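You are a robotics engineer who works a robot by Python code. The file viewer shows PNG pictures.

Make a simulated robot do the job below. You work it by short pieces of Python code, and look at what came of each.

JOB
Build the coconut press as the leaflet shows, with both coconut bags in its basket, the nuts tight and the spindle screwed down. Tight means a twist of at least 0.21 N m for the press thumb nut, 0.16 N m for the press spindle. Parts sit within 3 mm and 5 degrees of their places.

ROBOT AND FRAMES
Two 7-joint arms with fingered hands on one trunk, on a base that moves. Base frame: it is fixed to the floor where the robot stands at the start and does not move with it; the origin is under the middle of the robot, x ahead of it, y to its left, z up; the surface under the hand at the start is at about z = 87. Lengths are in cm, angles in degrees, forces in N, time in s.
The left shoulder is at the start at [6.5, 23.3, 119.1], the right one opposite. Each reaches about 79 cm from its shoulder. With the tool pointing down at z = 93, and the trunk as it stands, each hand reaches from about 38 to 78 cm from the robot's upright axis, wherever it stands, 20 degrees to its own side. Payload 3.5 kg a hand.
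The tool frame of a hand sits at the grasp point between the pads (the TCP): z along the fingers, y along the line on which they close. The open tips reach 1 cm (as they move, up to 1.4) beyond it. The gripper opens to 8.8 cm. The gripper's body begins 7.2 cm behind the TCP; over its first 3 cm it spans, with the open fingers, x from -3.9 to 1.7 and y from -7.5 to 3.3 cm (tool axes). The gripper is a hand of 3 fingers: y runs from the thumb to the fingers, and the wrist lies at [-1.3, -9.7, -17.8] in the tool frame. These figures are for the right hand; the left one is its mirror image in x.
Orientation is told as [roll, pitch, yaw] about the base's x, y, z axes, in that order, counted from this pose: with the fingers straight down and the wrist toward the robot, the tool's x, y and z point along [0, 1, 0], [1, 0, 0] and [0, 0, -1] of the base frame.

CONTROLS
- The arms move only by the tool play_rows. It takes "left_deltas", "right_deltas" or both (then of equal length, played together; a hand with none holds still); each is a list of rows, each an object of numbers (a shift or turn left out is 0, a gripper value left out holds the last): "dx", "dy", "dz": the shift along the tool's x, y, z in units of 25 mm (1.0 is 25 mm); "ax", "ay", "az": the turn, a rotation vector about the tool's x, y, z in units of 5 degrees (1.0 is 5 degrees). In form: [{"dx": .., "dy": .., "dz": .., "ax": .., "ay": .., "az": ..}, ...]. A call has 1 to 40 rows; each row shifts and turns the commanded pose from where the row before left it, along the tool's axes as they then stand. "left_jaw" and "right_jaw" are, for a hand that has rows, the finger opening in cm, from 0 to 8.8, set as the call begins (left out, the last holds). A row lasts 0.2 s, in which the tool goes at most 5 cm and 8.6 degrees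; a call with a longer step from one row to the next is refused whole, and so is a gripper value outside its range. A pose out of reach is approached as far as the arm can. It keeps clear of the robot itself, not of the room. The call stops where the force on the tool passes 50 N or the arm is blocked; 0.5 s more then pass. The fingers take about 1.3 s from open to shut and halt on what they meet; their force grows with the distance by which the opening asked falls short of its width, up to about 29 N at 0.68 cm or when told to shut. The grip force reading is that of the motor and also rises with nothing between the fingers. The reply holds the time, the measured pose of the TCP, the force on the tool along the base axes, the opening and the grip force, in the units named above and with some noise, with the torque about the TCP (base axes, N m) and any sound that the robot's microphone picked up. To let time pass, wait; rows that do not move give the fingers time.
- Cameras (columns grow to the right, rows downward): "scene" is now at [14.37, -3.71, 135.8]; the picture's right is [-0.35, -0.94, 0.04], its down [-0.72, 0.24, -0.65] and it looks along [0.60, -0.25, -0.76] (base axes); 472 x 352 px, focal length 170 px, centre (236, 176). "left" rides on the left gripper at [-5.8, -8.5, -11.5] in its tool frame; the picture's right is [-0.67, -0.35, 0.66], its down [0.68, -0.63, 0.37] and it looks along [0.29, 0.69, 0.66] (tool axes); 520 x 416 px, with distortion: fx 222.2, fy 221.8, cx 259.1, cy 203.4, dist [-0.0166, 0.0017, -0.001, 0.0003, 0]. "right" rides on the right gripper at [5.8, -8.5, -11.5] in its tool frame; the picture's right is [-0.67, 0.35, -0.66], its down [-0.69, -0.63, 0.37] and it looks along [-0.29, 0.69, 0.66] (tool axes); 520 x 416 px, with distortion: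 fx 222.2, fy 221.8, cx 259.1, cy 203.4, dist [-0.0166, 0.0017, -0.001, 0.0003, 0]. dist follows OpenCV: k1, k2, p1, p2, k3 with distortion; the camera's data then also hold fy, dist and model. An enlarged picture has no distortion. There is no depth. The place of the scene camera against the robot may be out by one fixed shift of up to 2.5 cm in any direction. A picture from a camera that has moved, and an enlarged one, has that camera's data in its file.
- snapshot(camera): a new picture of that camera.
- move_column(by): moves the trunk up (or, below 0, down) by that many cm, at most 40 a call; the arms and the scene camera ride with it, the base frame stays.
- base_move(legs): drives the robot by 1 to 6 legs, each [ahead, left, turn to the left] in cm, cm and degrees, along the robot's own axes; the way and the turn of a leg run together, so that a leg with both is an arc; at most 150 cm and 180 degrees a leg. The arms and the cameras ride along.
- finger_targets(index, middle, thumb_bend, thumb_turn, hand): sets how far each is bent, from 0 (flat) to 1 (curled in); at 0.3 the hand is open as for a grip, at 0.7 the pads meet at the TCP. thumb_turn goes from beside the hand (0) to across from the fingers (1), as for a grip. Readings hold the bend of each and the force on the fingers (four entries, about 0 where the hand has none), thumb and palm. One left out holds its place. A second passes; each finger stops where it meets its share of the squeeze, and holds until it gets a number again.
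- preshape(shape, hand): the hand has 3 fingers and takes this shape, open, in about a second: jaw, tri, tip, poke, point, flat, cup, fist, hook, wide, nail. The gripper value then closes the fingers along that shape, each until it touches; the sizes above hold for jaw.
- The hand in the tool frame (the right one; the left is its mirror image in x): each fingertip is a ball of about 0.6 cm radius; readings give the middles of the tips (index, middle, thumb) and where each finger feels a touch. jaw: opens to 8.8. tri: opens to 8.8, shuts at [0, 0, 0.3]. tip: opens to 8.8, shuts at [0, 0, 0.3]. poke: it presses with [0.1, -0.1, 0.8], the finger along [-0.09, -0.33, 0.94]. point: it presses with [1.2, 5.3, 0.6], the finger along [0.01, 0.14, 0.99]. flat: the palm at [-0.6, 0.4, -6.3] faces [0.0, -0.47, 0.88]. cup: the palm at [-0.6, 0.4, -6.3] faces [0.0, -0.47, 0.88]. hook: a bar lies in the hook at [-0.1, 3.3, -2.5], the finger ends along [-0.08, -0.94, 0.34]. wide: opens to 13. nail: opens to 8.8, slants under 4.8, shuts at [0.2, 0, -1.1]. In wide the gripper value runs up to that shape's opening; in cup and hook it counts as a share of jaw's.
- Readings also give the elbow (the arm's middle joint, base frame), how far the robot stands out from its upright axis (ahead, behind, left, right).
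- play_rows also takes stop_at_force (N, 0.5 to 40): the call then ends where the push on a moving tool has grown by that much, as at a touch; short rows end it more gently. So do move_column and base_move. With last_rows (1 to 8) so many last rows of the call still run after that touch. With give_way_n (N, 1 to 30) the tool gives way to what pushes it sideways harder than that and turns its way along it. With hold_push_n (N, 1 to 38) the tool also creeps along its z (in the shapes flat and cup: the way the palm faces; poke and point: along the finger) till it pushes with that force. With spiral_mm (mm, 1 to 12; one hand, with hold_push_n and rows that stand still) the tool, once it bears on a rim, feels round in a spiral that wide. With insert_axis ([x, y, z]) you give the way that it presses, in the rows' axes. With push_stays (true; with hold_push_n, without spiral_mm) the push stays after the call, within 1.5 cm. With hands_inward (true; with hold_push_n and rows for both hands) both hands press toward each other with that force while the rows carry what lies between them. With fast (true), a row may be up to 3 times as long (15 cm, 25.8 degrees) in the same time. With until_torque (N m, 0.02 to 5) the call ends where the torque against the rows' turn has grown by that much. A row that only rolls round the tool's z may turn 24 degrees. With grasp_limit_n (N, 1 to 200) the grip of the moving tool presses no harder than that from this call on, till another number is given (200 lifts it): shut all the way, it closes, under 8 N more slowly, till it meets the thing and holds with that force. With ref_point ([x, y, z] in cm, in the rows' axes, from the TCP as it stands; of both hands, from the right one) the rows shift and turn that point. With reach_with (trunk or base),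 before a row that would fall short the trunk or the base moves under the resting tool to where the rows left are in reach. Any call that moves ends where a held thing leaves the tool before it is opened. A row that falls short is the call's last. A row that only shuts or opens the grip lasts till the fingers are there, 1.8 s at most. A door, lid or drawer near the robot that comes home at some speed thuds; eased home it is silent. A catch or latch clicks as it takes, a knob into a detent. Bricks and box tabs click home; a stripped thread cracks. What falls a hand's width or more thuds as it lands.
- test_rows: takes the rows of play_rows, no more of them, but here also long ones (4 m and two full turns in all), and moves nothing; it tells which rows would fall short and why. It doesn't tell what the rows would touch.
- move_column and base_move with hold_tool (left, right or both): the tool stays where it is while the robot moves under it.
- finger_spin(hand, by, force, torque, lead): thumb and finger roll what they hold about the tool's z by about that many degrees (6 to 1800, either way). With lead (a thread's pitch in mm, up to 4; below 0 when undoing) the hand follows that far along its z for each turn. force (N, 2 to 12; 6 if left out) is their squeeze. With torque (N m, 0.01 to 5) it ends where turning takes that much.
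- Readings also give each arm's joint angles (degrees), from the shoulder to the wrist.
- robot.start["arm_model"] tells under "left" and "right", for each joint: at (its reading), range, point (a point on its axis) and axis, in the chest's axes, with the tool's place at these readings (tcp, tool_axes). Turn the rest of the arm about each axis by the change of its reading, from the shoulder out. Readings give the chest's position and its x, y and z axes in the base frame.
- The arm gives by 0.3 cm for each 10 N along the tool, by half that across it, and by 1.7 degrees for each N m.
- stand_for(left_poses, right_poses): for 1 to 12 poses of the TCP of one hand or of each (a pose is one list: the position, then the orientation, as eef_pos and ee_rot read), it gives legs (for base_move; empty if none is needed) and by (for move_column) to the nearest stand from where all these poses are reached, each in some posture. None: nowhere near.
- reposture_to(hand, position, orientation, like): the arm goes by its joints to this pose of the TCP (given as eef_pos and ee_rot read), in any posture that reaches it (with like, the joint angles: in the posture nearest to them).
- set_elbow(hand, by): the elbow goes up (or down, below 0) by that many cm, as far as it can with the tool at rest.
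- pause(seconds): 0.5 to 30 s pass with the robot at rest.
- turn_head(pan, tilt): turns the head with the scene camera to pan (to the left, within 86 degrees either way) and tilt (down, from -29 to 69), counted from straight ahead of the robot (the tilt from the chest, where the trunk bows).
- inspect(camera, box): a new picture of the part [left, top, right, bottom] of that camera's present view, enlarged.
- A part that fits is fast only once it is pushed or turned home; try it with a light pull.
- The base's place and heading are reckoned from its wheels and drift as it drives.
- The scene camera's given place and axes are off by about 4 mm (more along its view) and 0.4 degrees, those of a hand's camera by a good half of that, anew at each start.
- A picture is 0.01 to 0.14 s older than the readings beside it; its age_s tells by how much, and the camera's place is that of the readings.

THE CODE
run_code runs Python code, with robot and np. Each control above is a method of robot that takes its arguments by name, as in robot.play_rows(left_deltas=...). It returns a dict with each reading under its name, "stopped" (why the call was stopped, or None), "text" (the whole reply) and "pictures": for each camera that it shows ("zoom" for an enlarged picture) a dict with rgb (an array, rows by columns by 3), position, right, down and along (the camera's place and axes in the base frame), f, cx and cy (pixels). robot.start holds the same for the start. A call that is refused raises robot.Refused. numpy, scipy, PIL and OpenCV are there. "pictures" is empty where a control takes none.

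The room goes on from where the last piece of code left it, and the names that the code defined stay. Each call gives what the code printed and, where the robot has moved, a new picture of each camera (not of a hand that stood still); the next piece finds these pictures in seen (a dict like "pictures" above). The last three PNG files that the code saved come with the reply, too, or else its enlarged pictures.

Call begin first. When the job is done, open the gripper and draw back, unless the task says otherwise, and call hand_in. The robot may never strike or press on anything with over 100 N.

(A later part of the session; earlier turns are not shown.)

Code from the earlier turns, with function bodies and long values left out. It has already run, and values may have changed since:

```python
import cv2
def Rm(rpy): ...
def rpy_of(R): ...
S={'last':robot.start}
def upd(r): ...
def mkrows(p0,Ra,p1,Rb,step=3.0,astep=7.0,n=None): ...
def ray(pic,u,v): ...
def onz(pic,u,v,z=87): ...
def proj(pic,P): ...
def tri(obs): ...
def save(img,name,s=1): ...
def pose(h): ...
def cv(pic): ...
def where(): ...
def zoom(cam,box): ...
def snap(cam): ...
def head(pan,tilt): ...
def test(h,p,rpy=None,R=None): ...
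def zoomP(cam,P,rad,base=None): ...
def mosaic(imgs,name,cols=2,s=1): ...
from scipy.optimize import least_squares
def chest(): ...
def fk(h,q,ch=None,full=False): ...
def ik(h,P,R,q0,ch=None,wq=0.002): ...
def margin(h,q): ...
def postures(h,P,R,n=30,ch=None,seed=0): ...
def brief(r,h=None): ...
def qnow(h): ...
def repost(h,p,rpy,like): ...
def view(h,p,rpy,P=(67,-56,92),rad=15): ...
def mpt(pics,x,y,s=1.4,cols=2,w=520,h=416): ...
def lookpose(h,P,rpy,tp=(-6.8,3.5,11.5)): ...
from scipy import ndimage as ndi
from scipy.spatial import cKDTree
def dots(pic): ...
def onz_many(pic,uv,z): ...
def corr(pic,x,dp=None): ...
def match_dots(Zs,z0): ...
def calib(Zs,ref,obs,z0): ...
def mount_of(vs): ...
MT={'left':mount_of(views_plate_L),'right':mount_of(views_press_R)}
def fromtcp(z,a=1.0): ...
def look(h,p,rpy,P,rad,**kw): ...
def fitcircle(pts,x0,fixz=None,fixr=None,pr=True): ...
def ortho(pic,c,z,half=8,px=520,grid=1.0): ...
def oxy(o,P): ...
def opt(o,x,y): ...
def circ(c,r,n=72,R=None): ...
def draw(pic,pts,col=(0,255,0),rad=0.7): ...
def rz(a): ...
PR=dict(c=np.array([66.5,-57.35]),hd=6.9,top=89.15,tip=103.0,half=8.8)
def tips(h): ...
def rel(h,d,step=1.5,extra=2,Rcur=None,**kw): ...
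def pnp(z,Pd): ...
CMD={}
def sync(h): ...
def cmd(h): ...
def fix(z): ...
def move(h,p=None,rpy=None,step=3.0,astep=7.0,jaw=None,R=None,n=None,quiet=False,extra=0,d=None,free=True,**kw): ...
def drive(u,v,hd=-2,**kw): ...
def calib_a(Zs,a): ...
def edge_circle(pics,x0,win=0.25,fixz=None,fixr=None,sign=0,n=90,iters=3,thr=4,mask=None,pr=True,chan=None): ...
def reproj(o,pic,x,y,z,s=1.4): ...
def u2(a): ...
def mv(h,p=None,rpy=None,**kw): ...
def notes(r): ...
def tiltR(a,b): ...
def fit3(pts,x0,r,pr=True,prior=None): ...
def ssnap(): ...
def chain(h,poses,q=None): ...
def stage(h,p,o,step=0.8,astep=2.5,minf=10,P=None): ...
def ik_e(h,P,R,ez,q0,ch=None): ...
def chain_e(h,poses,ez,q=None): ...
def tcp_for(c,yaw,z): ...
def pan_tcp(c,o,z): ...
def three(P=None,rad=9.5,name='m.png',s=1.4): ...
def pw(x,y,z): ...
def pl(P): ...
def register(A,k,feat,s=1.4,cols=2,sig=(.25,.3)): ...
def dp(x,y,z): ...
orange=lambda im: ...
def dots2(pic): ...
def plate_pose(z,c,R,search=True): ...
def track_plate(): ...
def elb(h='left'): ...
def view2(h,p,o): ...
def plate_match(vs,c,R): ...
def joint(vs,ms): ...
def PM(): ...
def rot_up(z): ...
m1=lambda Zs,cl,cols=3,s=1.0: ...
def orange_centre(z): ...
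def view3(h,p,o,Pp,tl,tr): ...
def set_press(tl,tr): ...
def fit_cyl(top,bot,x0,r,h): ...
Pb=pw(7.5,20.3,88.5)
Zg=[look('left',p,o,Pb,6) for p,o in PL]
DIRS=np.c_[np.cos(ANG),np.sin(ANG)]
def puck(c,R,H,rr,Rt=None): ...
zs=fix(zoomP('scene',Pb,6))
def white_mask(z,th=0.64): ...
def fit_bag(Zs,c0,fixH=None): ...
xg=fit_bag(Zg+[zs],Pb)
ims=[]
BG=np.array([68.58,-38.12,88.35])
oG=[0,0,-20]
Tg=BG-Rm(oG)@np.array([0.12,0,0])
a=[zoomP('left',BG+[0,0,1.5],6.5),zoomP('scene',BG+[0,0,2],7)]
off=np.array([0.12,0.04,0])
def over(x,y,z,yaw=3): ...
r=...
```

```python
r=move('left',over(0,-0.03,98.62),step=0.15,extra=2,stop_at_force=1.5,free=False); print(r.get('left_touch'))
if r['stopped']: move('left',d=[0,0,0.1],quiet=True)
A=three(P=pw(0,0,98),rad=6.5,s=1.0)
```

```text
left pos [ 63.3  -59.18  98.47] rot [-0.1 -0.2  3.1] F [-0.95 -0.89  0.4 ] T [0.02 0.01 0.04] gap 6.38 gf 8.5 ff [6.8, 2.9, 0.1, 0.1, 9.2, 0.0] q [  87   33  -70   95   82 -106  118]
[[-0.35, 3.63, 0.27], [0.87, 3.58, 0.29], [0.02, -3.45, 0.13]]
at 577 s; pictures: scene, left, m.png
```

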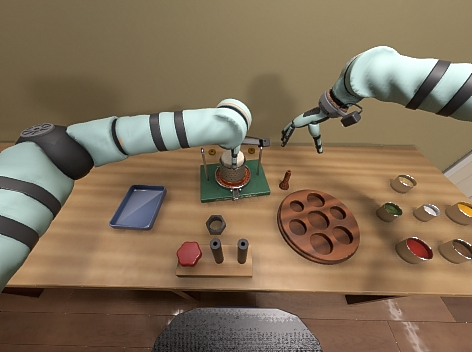

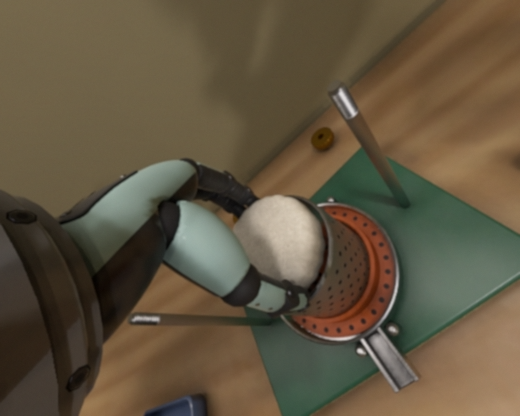

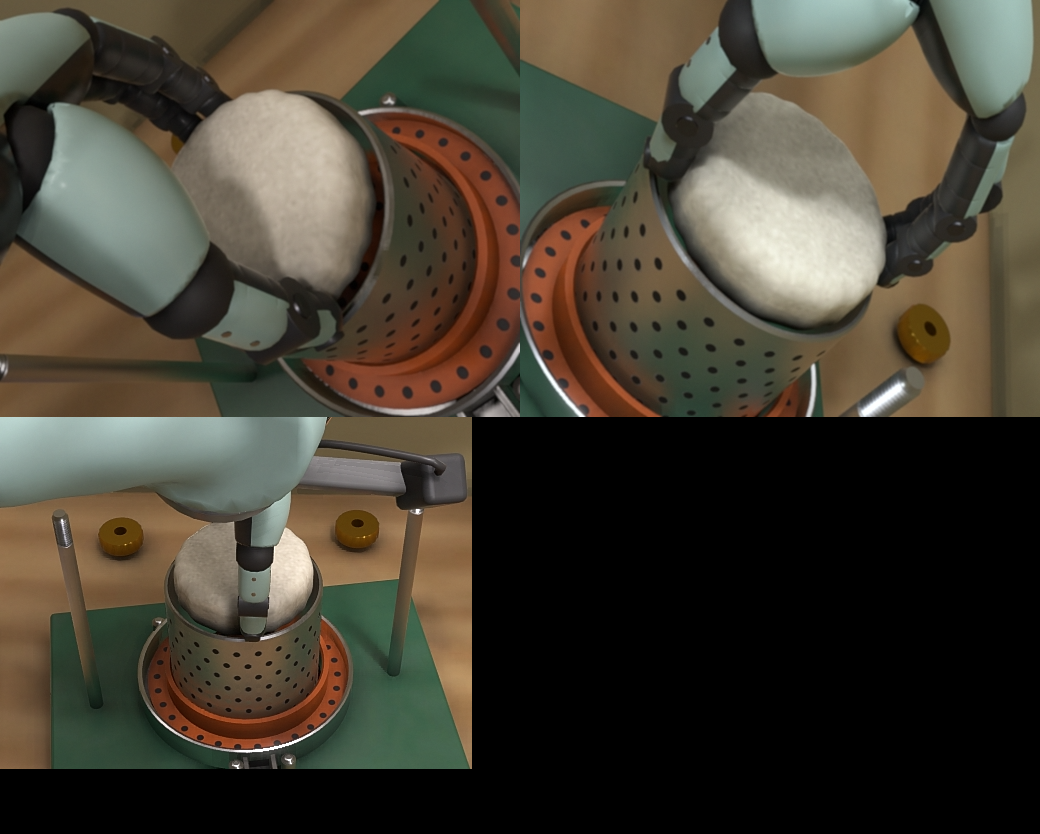

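```python
move('left',d=[0,0,0.1],quiet=True,extra=1)
r=move('left',jaw=8.6,extra=6,free=False)
mv('left',d=[0,0,4],step=1)
mv('left',pw(-1,1,109),[0,0,0],step=2); mv('left',pw(0,6,109),[0,15,-5],extra=2)
A=three(P=pw(0,0,94),rad=7.5,s=1.2)
```

```text
left pos [ 63.36 -59.05  98.64] rot [-0.1 -0.2  3.1] F [ 0.34  0.23 -0.9 ] T [ 0.04 -0.03 -0.02] gap 8.01 gf 0.0 ff [0.0, 0.0, 0.1, 0.0, 0.1, 0.1] q [  87   33  -70   95   82 -106  118]
at 591 s; pictures: scene, left, m.png
```

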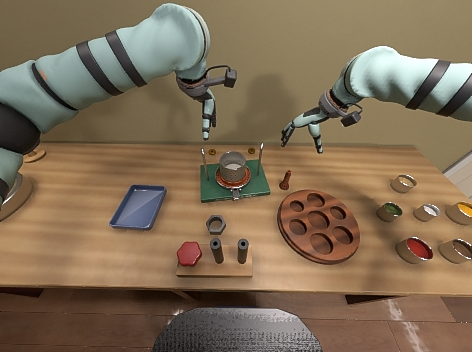

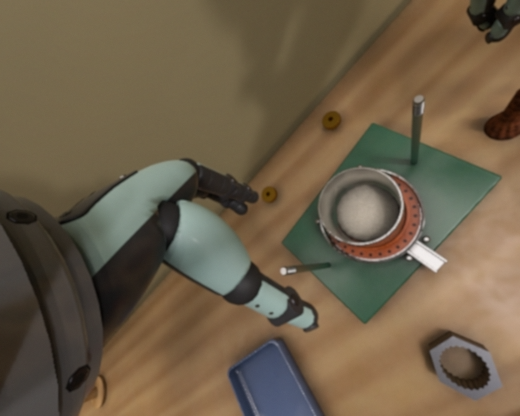

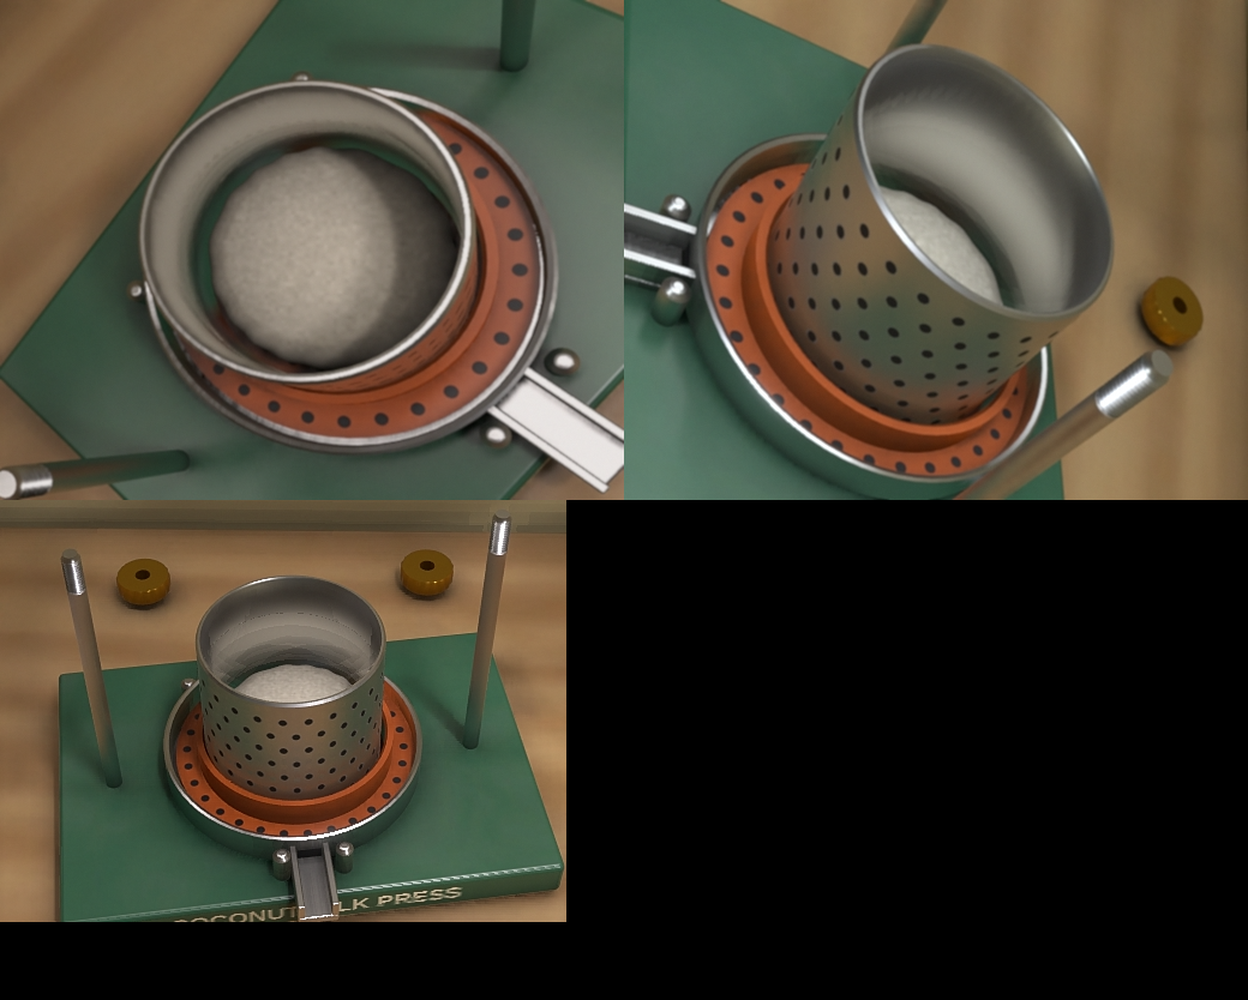

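```python
register(A,0,dict(footR=(515,62),footL=(180,461),pFR=(563,359),pFL=(496,434),pBL=(137,290),pBR=(302,78),tipL=(9,484)),s=1.2)
register(A,1,dict(pFR=(673,288),pFL=(677,203),tipR=(1158,365)),s=1.2)
register(A,2,dict(pFL=(282,858),pFR=(345,850),pBL=(188,683),footR=(471,744),footL=(115,782),nutR=(427,565),cBL=(59,675),tipL=(71,555),tipR=(503,517)),s=1.2)
def fit_sil(pts,x0,R=3.6,H=2.4,rr=0.65,fixz=None):
    """centre of a level puck from points on its outline"""
    def f(x):
        c=[x[0],x[1],x[2] if fixz is None else fixz]; P=puck(c,R,H,rr); out=[]
        for z,u,v in pts:
            hull=cv2.convexHull(proj(z,P).astype(np.float32)); out.append(cv2.pointPolygonTest(hull,(float(u),float(v)),True)/(z['f']/np.linalg.norm(z['position']-c)))
        return np.r_[out,(x[2]-x0[2])*0.02]
    s=least_squares(f,x0,diff_step=1e-4,loss='soft_l1',f_scale=0.07); print('puck',pl(s.x),'rms',np.sqrt(np.mean(s.fun**2))); return s.x
pts=m1(A,[(211,245),(230,190),(280,152),(320,146),(225,310),(270,350),(310,363),(885,187),(940,212),(985,265),(1003,305),(238,688),(265,669),(300,663),(340,675)],2,1.2)
x=fit_sil(pts,pw(0,0,91.3)); x=fit_sil(pts,pw(0,0,91.3),fixz=91.3)
xk=fit3(m1(A,[(140,240),(165,160),(230,100),(300,81),(400,105),(460,170),(477,240),(440,320),(370,372),(290,385),(200,355),(155,300),(858,110),(880,62),(925,44),(1010,75),(1085,155),(1113,240),(1095,298),(1050,319),(970,295),(890,220),(196,640),(225,595),(290,575),(360,597),(386,640),(360,688),(295,708),(225,688)],2,1.2),[*pw(0,0,97.5),0,0],4.12); print(pl(xk))
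```

```text
reg 0 [ 0.12  0.05  0.11  0.11  0.07 -0.04] res cm [-0.05 -0.1  -0.03 -0.04  0.05  0.06  0.01  0.02  0.02  0.01 -0.01  0.08 -0.01 -0.04]
reg 1 [ 0.15 -0.04  0.   -0.06 -0.09 -0.03] res cm [ 0.04 -0.   -0.03  0.01  0.   -0.  ]
reg 2 [ 0.21  0.1  -0.07  0.12 -0.23  0.11] res cm [-0.01 -0.03  0.01  0.01  0.05  0.09 -0.01 -0.01 -0.05 -0.01 -0.09  0.01  0.12 -0.09 -0.02  0.03  0.02 -0.  ]
puck [ 0.18 -0.14 91.46] rms 0.055237285008866474
puck [ 0.28 -0.11 91.3 ] rms 0.07169737566442959
circle3 [ 63.39 -58.96  97.55   0.15  -1.05] rms 0.061
[ 0.08  0.04 97.55]
at 591 s; pictures: none, as the robot has not moved
```

```python
def cam_over(h,P,o):
    return np.array(P)-Rm(o)@MT[h][0]
o=[0,20,PR['hd']]
p=cam_over('left',pw(0,0,121.5),o); print(p); chain('left',[(p,o)])
mv('left',p,o,extra=2)
z=fix(zoomP('left',pw(0,0,94),5.5)); print(pl(z['position']))
o1=ortho(z,pw(0,0,0),91.5,5.2); o2=ortho(z,pw(0,0,0),97.5,5.2)
mosaic([draw(o1,circ(pw(0,0,91.5),3.6)),draw(o2,circ(pw(0,0,97.5),4.12))],'m.png',2,1.4)
```

```text
[ 66.79 -52.88 107.87]
[ 66.79 -52.88 107.87] [0, 20, np.float64(5.643660503915612)] [  96.   37.  -63.   70.  114. -114.   98.] 0.0 50 elb [ 46. -30. 122.] wr [ 64. -52. 128.]
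[  0.05   0.01 121.35]
at 595 s; pictures: scene, left, m.png
```

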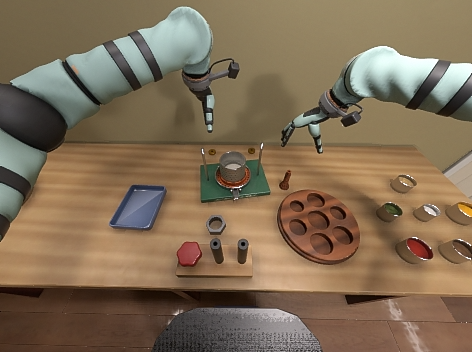

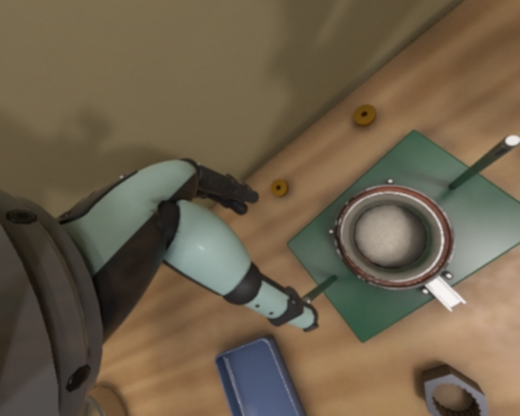

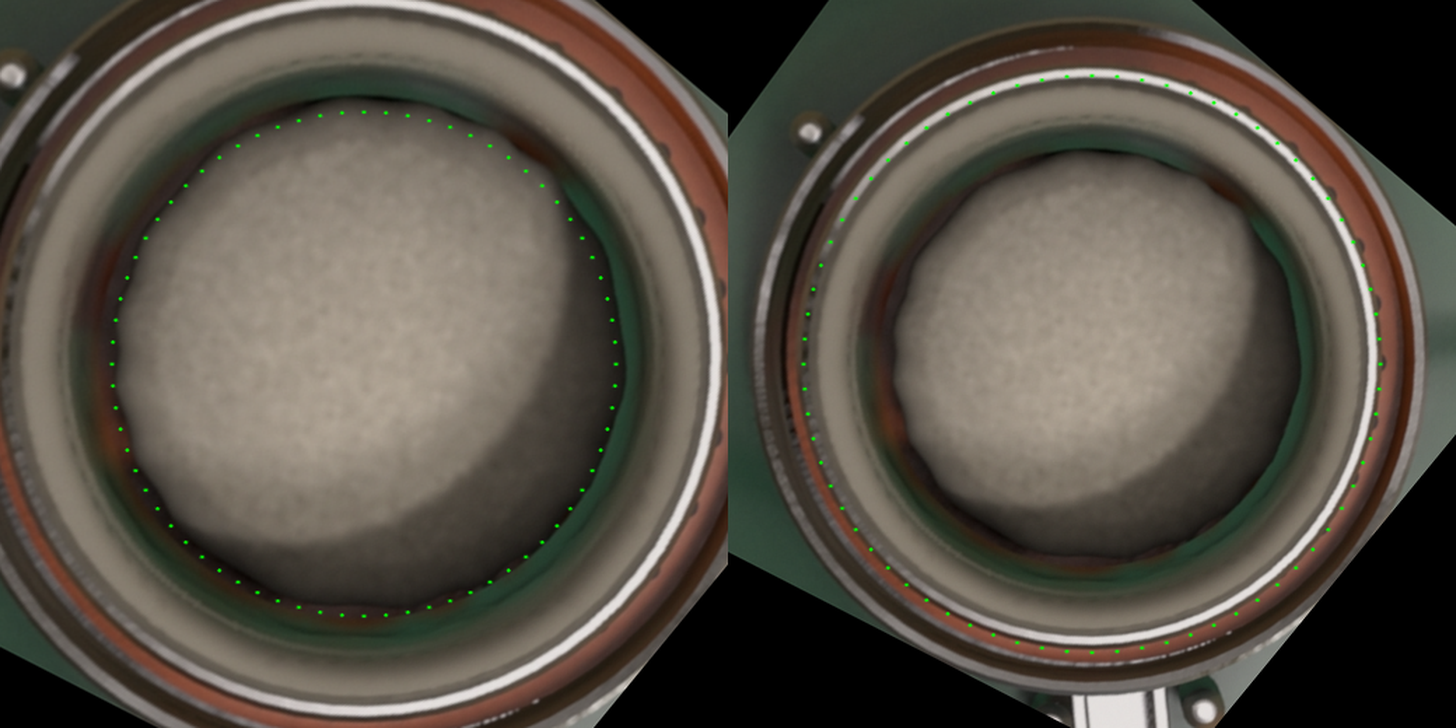

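```python
def rel_drive(a,l,t=0):
    r=upd(robot.base_move(legs=[[float(a),float(l),float(t)]])); notes(r); CMD.clear(); where(); return r
mv('left',[56,-32,110],[0,0,0]); mv('right',[55,-86,110],[0,0,15]); elb('left'); elb('right')
r=rel_drive(-3,0); r=rel_drive(0,100)
sc=ssnap()
def table_edge(sc):
    """front edge of the table top: the last bright row in some columns"""
    g=cv2.GaussianBlur(sc['rgb'].astype(np.float32),(0,0),0.7)[...,0]; pts=[]
    for u in range(30,450,12):
        d=g[216:325,u]-g[218:327,u]; k=int(np.argmax(d)); pts.append(onz(sc,u,216+k+1,87.15))
    pts=np.array(pts); best=None
    for i in range(len(pts)):
        for j in range(i+6,len(pts)):
            a=(pts[j,0]-pts[i,0])/(pts[j,1]-pts[i,1]); s=abs(pts[:,0]-pts[i,0]-a*(pts[:,1]-pts[i,1]))<0.4
            if best is None or s.sum()>best.sum(): best=s
    a,b=np.polyfit(pts[best,1],pts[best,0],1); p,hd=where()
    print('edge gap',round(a*p[1]+b-p[0],1),'edge heading',round(-np.degrees(np.arctan(a)),1),'inliers',best.sum(),'of',len(pts)); return a*p[1]+b-p[0],-np.degrees(np.arctan(a))
table_edge(sc)
```

```text
elbow [ 29.41  -7.82 122.85] [ 68.  87. -42. 125. 101. -95.  89.]
elbow [  23.89 -108.72  128.15] [ 95.  92. -77. 121. 103. -67.  57.]
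robot [  5.35 -57.77] -2.8000000000000007 chest z 118.09 travel [-25.6, 19.8]
robot [ 8.55 39.91] -2.1999999999999993 chest z 117.93 travel [-25.6, 19.8]
robot [ 8.55 39.91] -2.1999999999999993 chest z 117.93 travel [-25.6, 19.8]
edge gap 27.4 edge heading -4.2 inliers 31 of 35
at 608 s; pictures: scene, right, left
```

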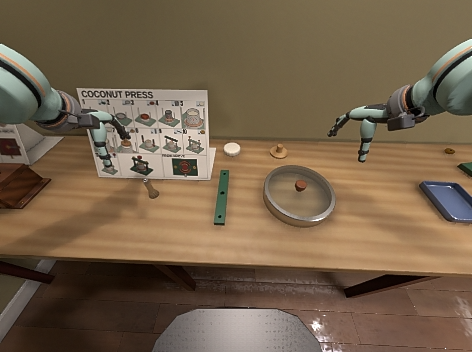

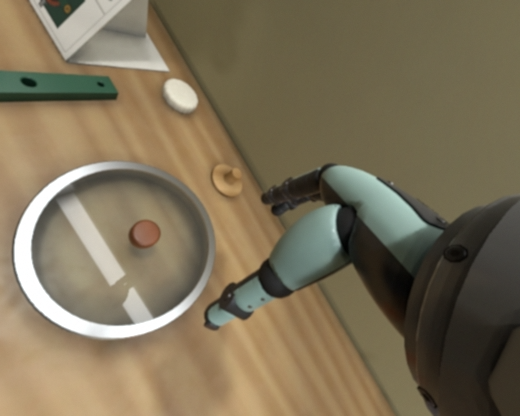

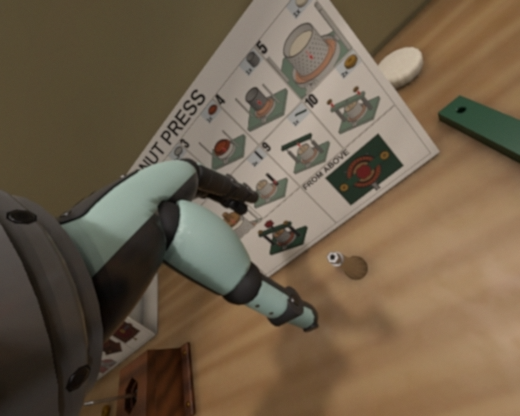

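```python
for n,(u,v,z) in dict(bag=(232,148,89.3),plunger=(279,154,88),beam1=(226,171,88.6),beam2=(219,224,88.6),lid=(300,193,90),leafR=(210,180,87.1),leafT=(207,90,117),wall=(260,141,87.15)).items(): print(n,onz(sc,u,v,z))
mv('left',d=[-9,0,0])
r=rel_drive(4.2,0); sc=ssnap(); table_edge(sc)
Pp=onz(sc,279,154,88) if False else None
```

```text
bag [80.57 39.02 89.3 ]
plunger [77.56 19.23 88.  ]
beam1 [67.86 41.55 88.6 ]
beam2 [46.43 43.53 88.6 ]
lid [55.78 17.09 90.  ]
leafR [64.86 47.57 87.1 ]
leafT [ 70.67  45.4  117.  ]
wall [87.9  25.87 87.15]
robot [13.   39.77] -2.1999999999999993 chest z 117.48 travel [-25.1, 20.3]
robot [13.   39.77] -2.1999999999999993 chest z 117.48 travel [-25.1, 20.3]
edge gap 22.8 edge heading -4.3 inliers 29 of 35
at 613 s; pictures: scene, right, left
```

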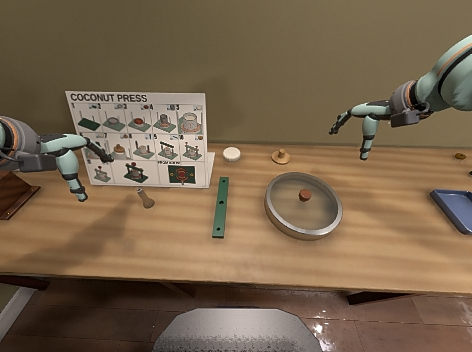

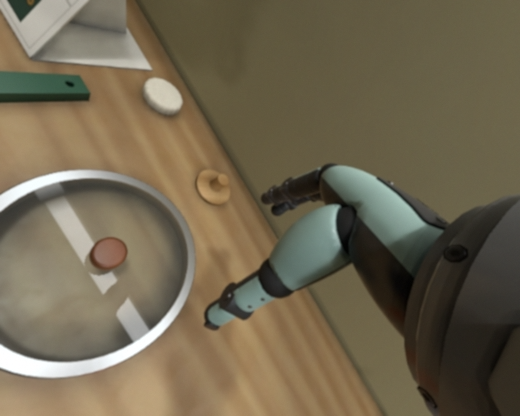

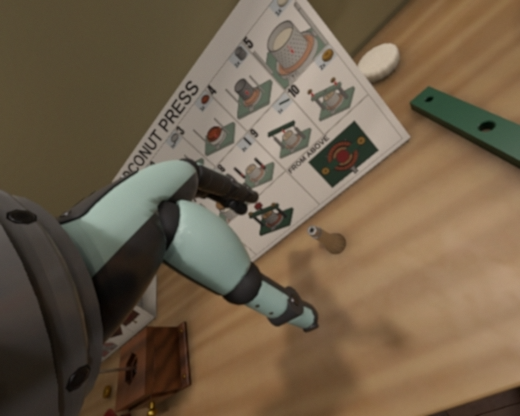

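```python
Pp=np.array([77.6,19.2,89])
PL=[([70,13,103],[0,0,0]),([73,15,102],[0,5,35]),([68,15,100],[0,-10,10])]
chain('right',PL+[([77.6,19.2,90],[0,0,10])])
Zu=[look('right',p,o,Pp,5.5) for p,o in PL]
mosaic(Zu,'m.png',3,1.0)
```

```text
[ 70  13 103] [0, 0, 0] [ 91.  72. -81. 101.  88. -68.  74.] 0.0 43 elb [ 38.  -6. 124.] wr [ 60.  12. 121.]
[ 73  15 102] [0, 5, 35] [ 82.  62. -67.  79. 112. -70.  17.] 0.01 52 elb [ 41.  -4. 120.] wr [ 67.   9. 121.]
[ 68  15 100] [0, -10, 10] [ 64.  72. -55. 112.  69. -66.  70.] 0.01 32 elb [ 36.  -9. 116.] wr [ 56.  12. 116.]
[77.6 19.2 90. ] [0, 0, 10] [ 70.  45. -61.  72.  73. -63.  51.] 0.01 68 elb [ 44.   1. 111.] wr [ 68.  16. 108.]
at 623 s; pictures: scene, right, m.png
```

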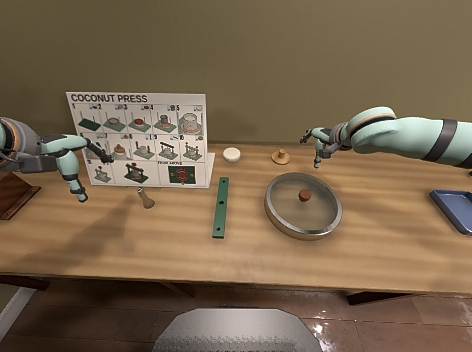

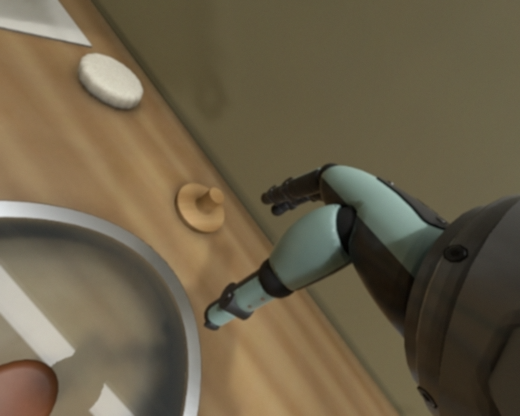

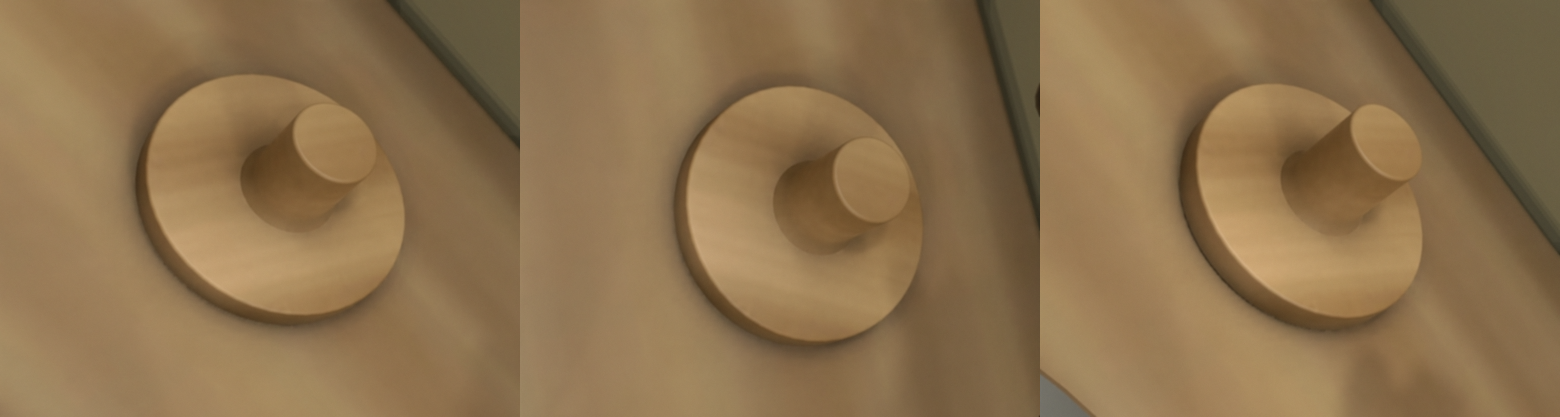

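```python
xd=fitcircle(m1(Zu,[(146,170),(175,100),(245,74),(300,85),(400,180),(403,240),(370,295),(300,316),(220,290),(165,230),(686,200),(715,120),(790,86),(850,105),(922,240),(895,308),(825,342),(750,315),(700,255),(1196,165),(1220,105),(1270,83),(1325,97),(1422,235),(1405,295),(1350,318),(1270,290),(1215,230)]),[77.6,19.2,88,3.8])
xd=edge_circle(Zu,xd,win=0.1,thr=2)
xs_=fitcircle(m1(Zu,[(292,135),(305,108),(330,102),(362,118),(377,152),(365,178),(340,184),(305,165),(833,178),(845,148),(870,138),(898,152),(910,185),(898,213),(872,223),(845,208),(1351,130),(1370,104),(1400,115),(1421,155),(1405,181),(1370,168)]),[77.6,19.2,91.5,1.2])
xs_=edge_circle(Zu,xs_,win=0.08,thr=2)
xb_=fitcircle(m1(Zu,[(137,185),(160,250),(215,303),(290,324),(676,205),(700,280),(750,330),(1180,180),(1200,245),(1250,300),(1320,329)]),[77.6,19.2,87.15,xd[3]],fixr=xd[3],fixz=87.15)
mosaic([draw(draw(draw(z,circ(xd,xd[3])),circ(xs_,xs_[3],30),(255,0,0)),circ([*xd[:2],87.15],xd[3]),(0,0,255)) for z in Zu],'m.png',3,1.0)
```

```text
circle [79.25 19.22 87.98  3.77] rms 0.076
edge circle [79.47 19.23 87.75  3.79] n 170 med 0.016
circle [79.22 19.23 91.24  1.19] rms 0.067
edge circle [79.35 19.22 91.12  1.18] n 168 med 0.018
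circle [79.33 19.24 87.15  3.79] rms 0.068
at 623 s; pictures: m.png
```

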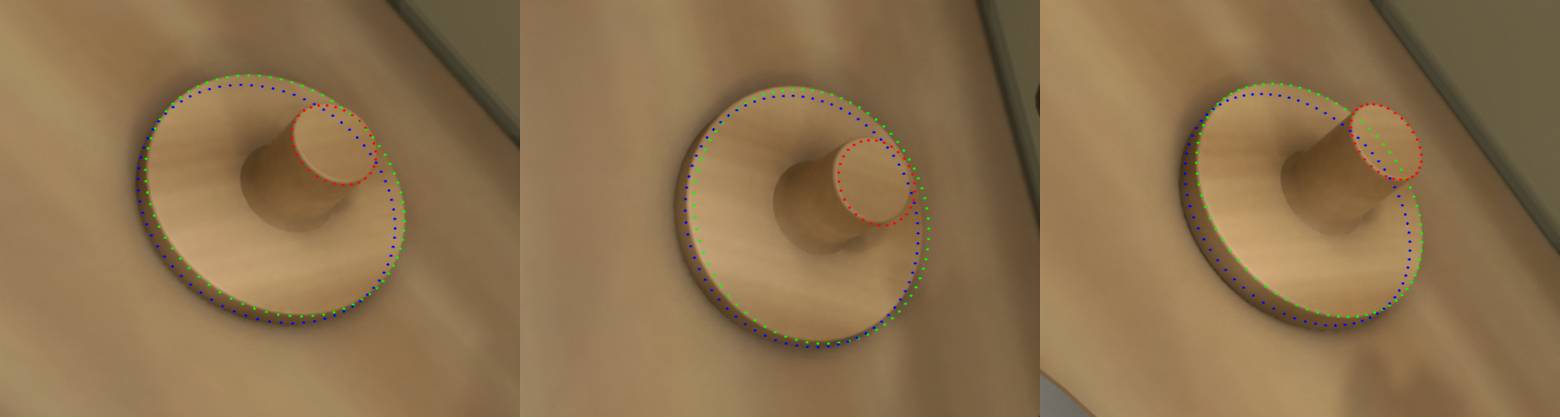

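```python
PG=np.array([79.25,19.23,91.25]); oG=[0,0,10]
Tg=PG-Rm(oG)@np.array([-0.15,0,0])
mv('right',[*Tg[:2],97],oG,jaw=4.5); mv('right',[*Tg[:2],93],oG,step=1.5,extra=1)
r=move('right',[*Tg[:2],90.45],oG,step=0.4,extra=1,stop_at_force=2); elb('right')
r=move('right',jaw=0,extra=10,free=False,grasp_limit_n=12); print(r['right_fingertips'],r.get('right_touch'))
a=[zoomP('right',PG-[0,0,2],6),zoomP('scene',PG,7)]
r=move('right',d=[0,0,1.5],step=0.3,extra=4); print(r['right_fingertips'],r.get('right_touch'),r['right_mean force'])
r=upd(robot.pause(seconds=2.5)); print(r.get('right_touch'),r['right_mean force'],r['right_finger forces'])
mosaic(a+[zoomP('right',PG-[0,0,0.5],6),zoomP('scene',PG,7)],'m.png',2,1.1)
```

```text
right pos [79.29 19.32 90.34] rot [-0.1  0.   9.9] F [ 0.67 -0.07 -0.5 ] T [-0.    0.01  0.03] gap 4.46 gf 0.1 ff [0.0, 0.1, 0.0, 0.0, 0.1, 0.0] q [ 81  45 -80  67  81 -52  51]
elbow [ 45.34   2.61 114.89] [ 81.  45. -80.  67.  81. -52.  51.]
right pos [79.11 19.15 90.3 ] rot [-0.1  0.   9.9] F [-0.21 -1.15  0.4 ] T [-0.   -0.02  0.02] gap 1.74 gf 12.1 ff [7.7, 3.7, 0.2, 0.1, 11.4, 0.1] q [ 81  45 -80  67  81 -52  51]
[[0.59, 1.25, 0.35], [-0.87, 1.37, 0.3], [0.04, -1.82, 0.18]] [[0.44, 0.97, 0.33], [-0.73, 1.04, 0.35], [-0.03, -1.45, 0.34]]
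right pos [79.24 19.43 91.77] rot [-0.1  0.1 10. ] F [-0.13  0.91  0.5 ] T [-0.01 -0.04  0.  ] gap 1.74 gf 11.7 ff [7.5, 3.7, 0.0, 0.1, 11.2, 0.0] q [ 82  46 -79  68  83 -54  51]
[[0.59, 1.25, 0.35], [-0.87, 1.37, 0.3], [0.07, -1.72, 0.26]] [[0.39, 0.98, 0.37], [-0.69, 0.96, 0.33], [-0.05, -1.44, 0.27]] [0.0, 0.13, 0.0]
[[0.41, 1.01, 0.39], [-0.69, 0.97, 0.23], [0.04, -1.45, 0.29]] [0.03, -0.01, -0.48] [8.1, 4.7, 0.0, 0.1, 11.7, 0.0]
at 641 s; pictures: scene, right, m.png
```

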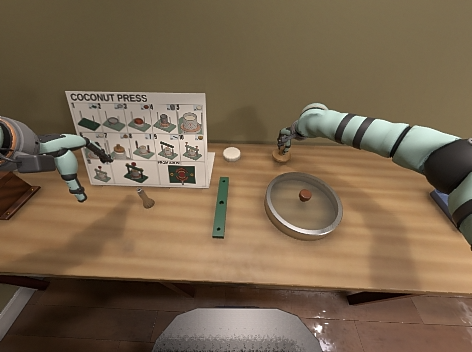

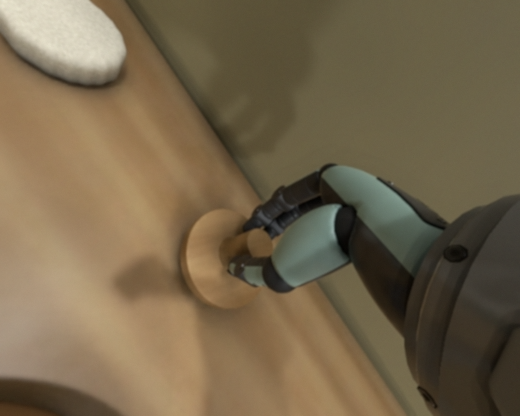

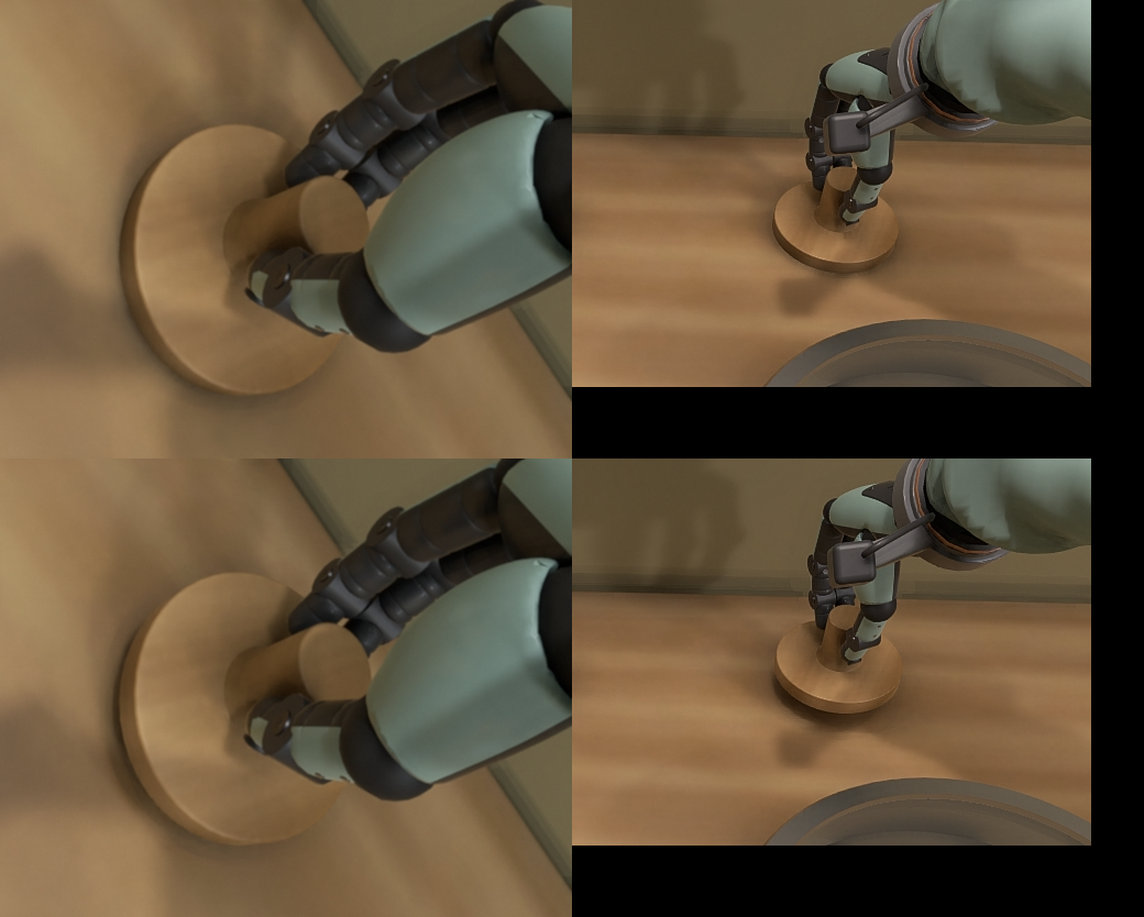

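```python
mv('right',[78,19,100],oG,step=1.5); r=mv('right',[59,9,108],[0,0,10],step=2); print(r['right_finger forces']); elb('right')
r=rel_drive(0,0,-2); r=rel_drive(0,-25); print(r['right_finger forces'])
sc=ssnap(); table_edge(sc); brief(S['last'])
```

```text
[7.6, 5.3, 0.1, 0.0, 11.8, 0.0]
elbow [ 27.16 -12.06 127.14] [ 88.  96. -73. 123. 100. -67.  60.]
robot [12.65 39.38] -3.8000000000000007 chest z 117.51 travel [-25.1, 20.3]
robot [11.18 15.41] -4.300000000000001 chest z 117.52 travel [-25.1, 20.3]
[7.8, 5.1, 0.1, 0.0, 11.7, 0.0]
robot [11.18 15.41] -4.300000000000001 chest z 117.52 travel [-25.1, 20.3]
edge gap 23.0 edge heading -4.5 inliers 28 of 35
left pos [ 50.46  39.8  109.89] rot [ 0.1  0.1 -1.5] F [-0.54 -0.84  0.  ] T [ 0.03 -0.01  0.01] gap 8.01 gf 0.1 ff [0.0, 0.0, 0.1, 0.0, 0.1, 0.0] q [ 65 105 -37 144 107 -87  94]
right pos [ 56.02 -17.62 107.87] rot [ 0.1 -0.1  7.7] F [ 0.61 -0.2  -0.1 ] T [0.01 0.   0.01] gap 1.69 gf 11.4 ff [7.8, 5.1, 0.1, 0.0, 11.7, 0.0] q [ 88  96 -73 123 100 -67  60]
at 652 s; pictures: scene, right, left
```

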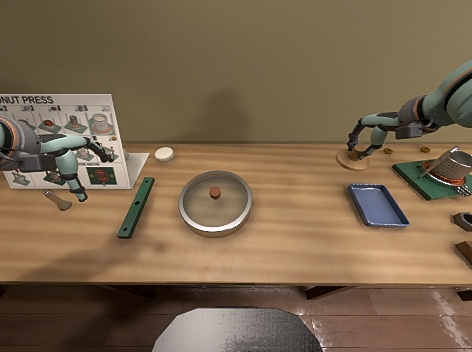

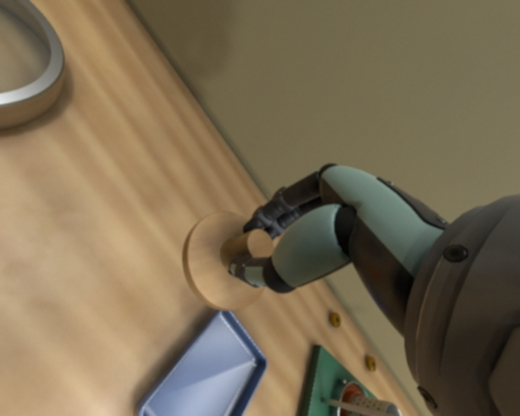

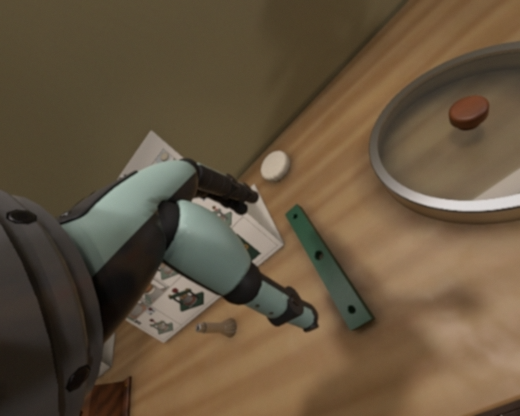

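```python
zl=fix(zoomP('left',[68,44,100],30))
LB=onz(sc,131,189,87.15); Pb=onz(sc,164,152,89.3); LK=onz(sc,150,153,87.15); print('leaf bottom',LB,'stand back',LK,'bag',Pb)
bl=snap('left'); bl['cam']='left'; bl['tcp']=pose('left'); bl=fix(bl)
LT,e=tri([(sc,112,94),(bl,151,130)]); print('leaf top',LT,e); print(tri([(sc,131,189),(bl,283,245)]),tri([(sc,164,153),(bl,276,165)]))
def segdist(a,b,c,d):
    t=np.linspace(0,1,30)[:,None]; return cKDTree(a+(b-a)*t).query(c+(d-c)*t)[0].min()
ch0=chest()
for dv in (0,-8):
    ch=(ch0[0]+[dv*0.075,dv,0],ch0[1])
    for yaw in (20,35):
        for ez in (112,122):
            q,e=ik_e('left',np.array([81.5,38,88.9]),Rm([0,0,yaw]),ez,np.array([70,45,-61,72,73,-63,80.]),ch); pts=fk('left',q,ch,True)[2]
            print(dv,yaw,ez,np.round(q),round(e,2),np.round(pts[3:7]).tolist(),round(min(segdist(pts[i],pts[i+1],LB,LT) for i in (3,4,5)),1))
```

```text
leaf bottom [64.7  48.07 87.15] stand back [83.66 46.38 87.15] bag [81.31 39.42 89.3 ]
leaf top [ 79.64  46.7  113.45] [0.17, 0.17]
(array([65.68, 48.83, 86.07]), [0.1, 0.1]) (array([80.11, 39.08, 89.56]), [0.17, 0.17])
0 20 112 [ 74.  44. -68.  58.  68. -71.  84.] 0.0 [[47.0, 49.0, 112.0], [56.0, 46.0, 110.0], [72.0, 36.0, 107.0], [75.0, 37.0, 102.0]] 10.3
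0 20 122 [ 100.   40. -130.   58.   98.  -40.   89.] 0.0 [[49.0, 44.0, 122.0], [58.0, 42.0, 118.0], [72.0, 36.0, 107.0], [75.0, 37.0, 102.0]] 10.3
0 35 112 [ 76.  39. -69.  53.  69. -81. 101.] 0.0 [[48.0, 46.0, 112.0], [57.0, 44.0, 110.0], [73.0, 33.0, 107.0], [76.0, 35.0, 102.0]] 12.0
0 35 122 [ 103.   32. -139.   53.  111.  -47.  101.] 0.0 [[49.0, 40.0, 122.0], [58.0, 39.0, 118.0], [73.0, 33.0, 107.0], [76.0, 35.0, 102.0]] 12.0
-8 20 112 [ 70.  49. -65.  54.  71. -64.  71.] 0.0 [[45.0, 44.0, 112.0], [54.0, 43.0, 110.0], [72.0, 36.0, 107.0], [75.0, 37.0, 102.0]] 10.3
-8 20 122 [ 100.   43. -139.   54.  111.  -30.   71.] 0.0 [[48.0, 38.0, 122.0], [57.0, 38.0, 118.0], [72.0, 36.0, 107.0], [75.0, 37.0, 102.0]] 10.3
-8 35 112 [ 72.  46. -66.  51.  69. -74.  90.] 0.0 [[46.0, 42.0, 112.0], [55.0, 41.0, 110.0], [73.0, 33.0, 107.0], [76.0, 35.0, 102.0]] 12.0
-8 35 122 [ 101.   37. -147.   50.  119.  -38.   87.] 0.0 [[48.0, 35.0, 122.0], [57.0, 35.0, 118.0], [73.0, 33.0, 107.0], [76.0, 35.0, 102.0]] 12.0
at 654 s; pictures: 930_zoom.png
```

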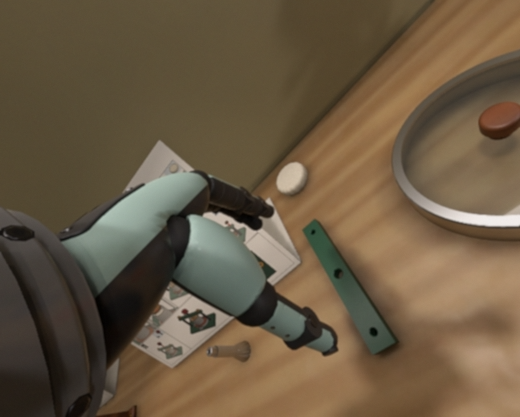

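```python
Pb=np.array([81.2,39.3,88.4])
mv('left',[64,36,107],[0,0,20],step=2); elb()
Zg=[look('left',p,o,Pb,6,step=2) for p,o in [([74,38,102],[0,0,20]),([77,37,101],[0,8,40])]]; elb()
xg=fit_bag(Zg,Pb,fixH=2.4)
ims=[]
for z in Zg:
    q=draw(z,puck([xg[0],xg[1],88.35],xg[2],2.4,0.65),rad=0.5); m=white_mask(z); q['rgb'][m&~ndi.binary_erosion(m)]=(255,0,0); ims.append(q)
mosaic(ims,'m.png',2,1.0)
```

```text
elbow [ 40.89  59.1  120.83] [  78.   71.  -55.  117.  100. -116.  122.]
elbow [ 46.63  49.86 116.92] [  80.   49.  -57.   70.   91. -113.  116.]
bag [81.18 39.76  3.58  2.3 ] rms 0.10076246677977038
at 664 s; pictures: scene, left, m.png
```

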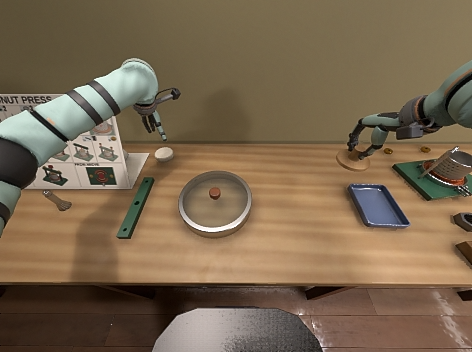

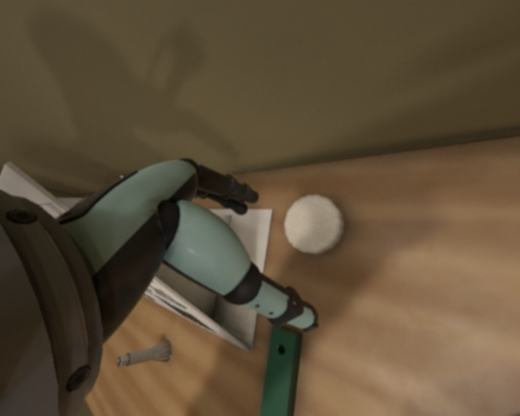

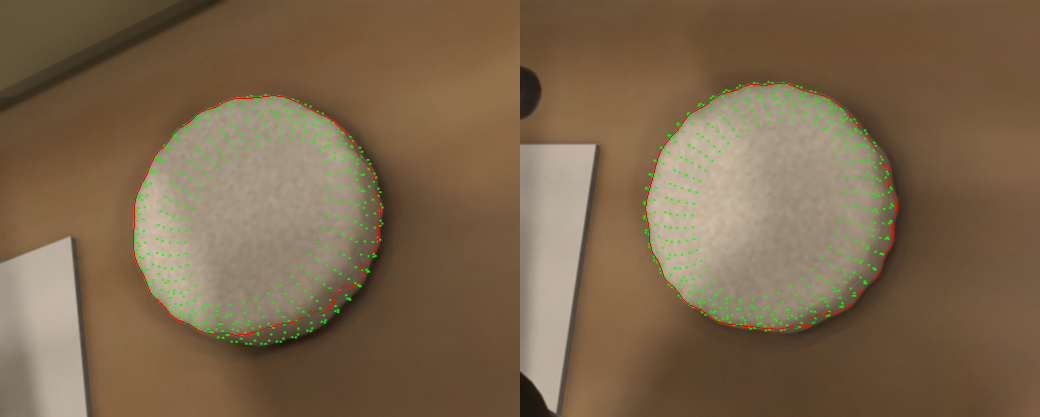

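```python
bl=cv(seen['left']); print('wall',onz(bl,300,165,87.15),onz(bl,450,143,87.15),'stand',onz(bl,271,210,87.3),onz(bl,250,348,87.3),'leaf top',tri([(sc,112,94),(bl,8,162)]))
BG=np.array([81.2,39.76,88.35]); oG=[0,0,18]
Tg=BG-Rm(oG)@np.array([0.12,0,0])
mv('left',[Tg[0]-1,Tg[1]-1,96],oG,jaw=8.6,step=1.2,stop_at_force=4); mv('left',[*Tg[:2],91.5],oG,step=1.0,extra=1,stop_at_force=4)
r=move('left',[*Tg[:2],88.95],oG,step=0.4,extra=1,stop_at_force=2); elb()
mosaic([zoomP('left',BG,7),zoomP('scene',BG+[0,0,8],16)],'m.png',2,1.1)
```

```text
wall [90.4  42.52 87.15] [89.23 25.78 87.15] stand [83.88 46.9  87.3 ] [65.17 48.36 87.3 ] leaf top (array([ 79.74,  46.63, 113.38]), [0.1, 0.1])
left pos [81.09 39.66 88.91] rot [ 0.1  0.1 17.8] F [-0.85  0.   -0.3 ] T [0.01 0.01 0.01] gap 8.01 gf 0.1 ff [0.0, 0.1, 0.0, 0.0, 0.1, 0.1] q [ 68  46 -57  62  64 -74  79]
elbow [ 45.42  50.5  110.35] [ 68.  46. -57.  62.  64. -74.  79.]
at 675 s; pictures: scene, left, m.png
```

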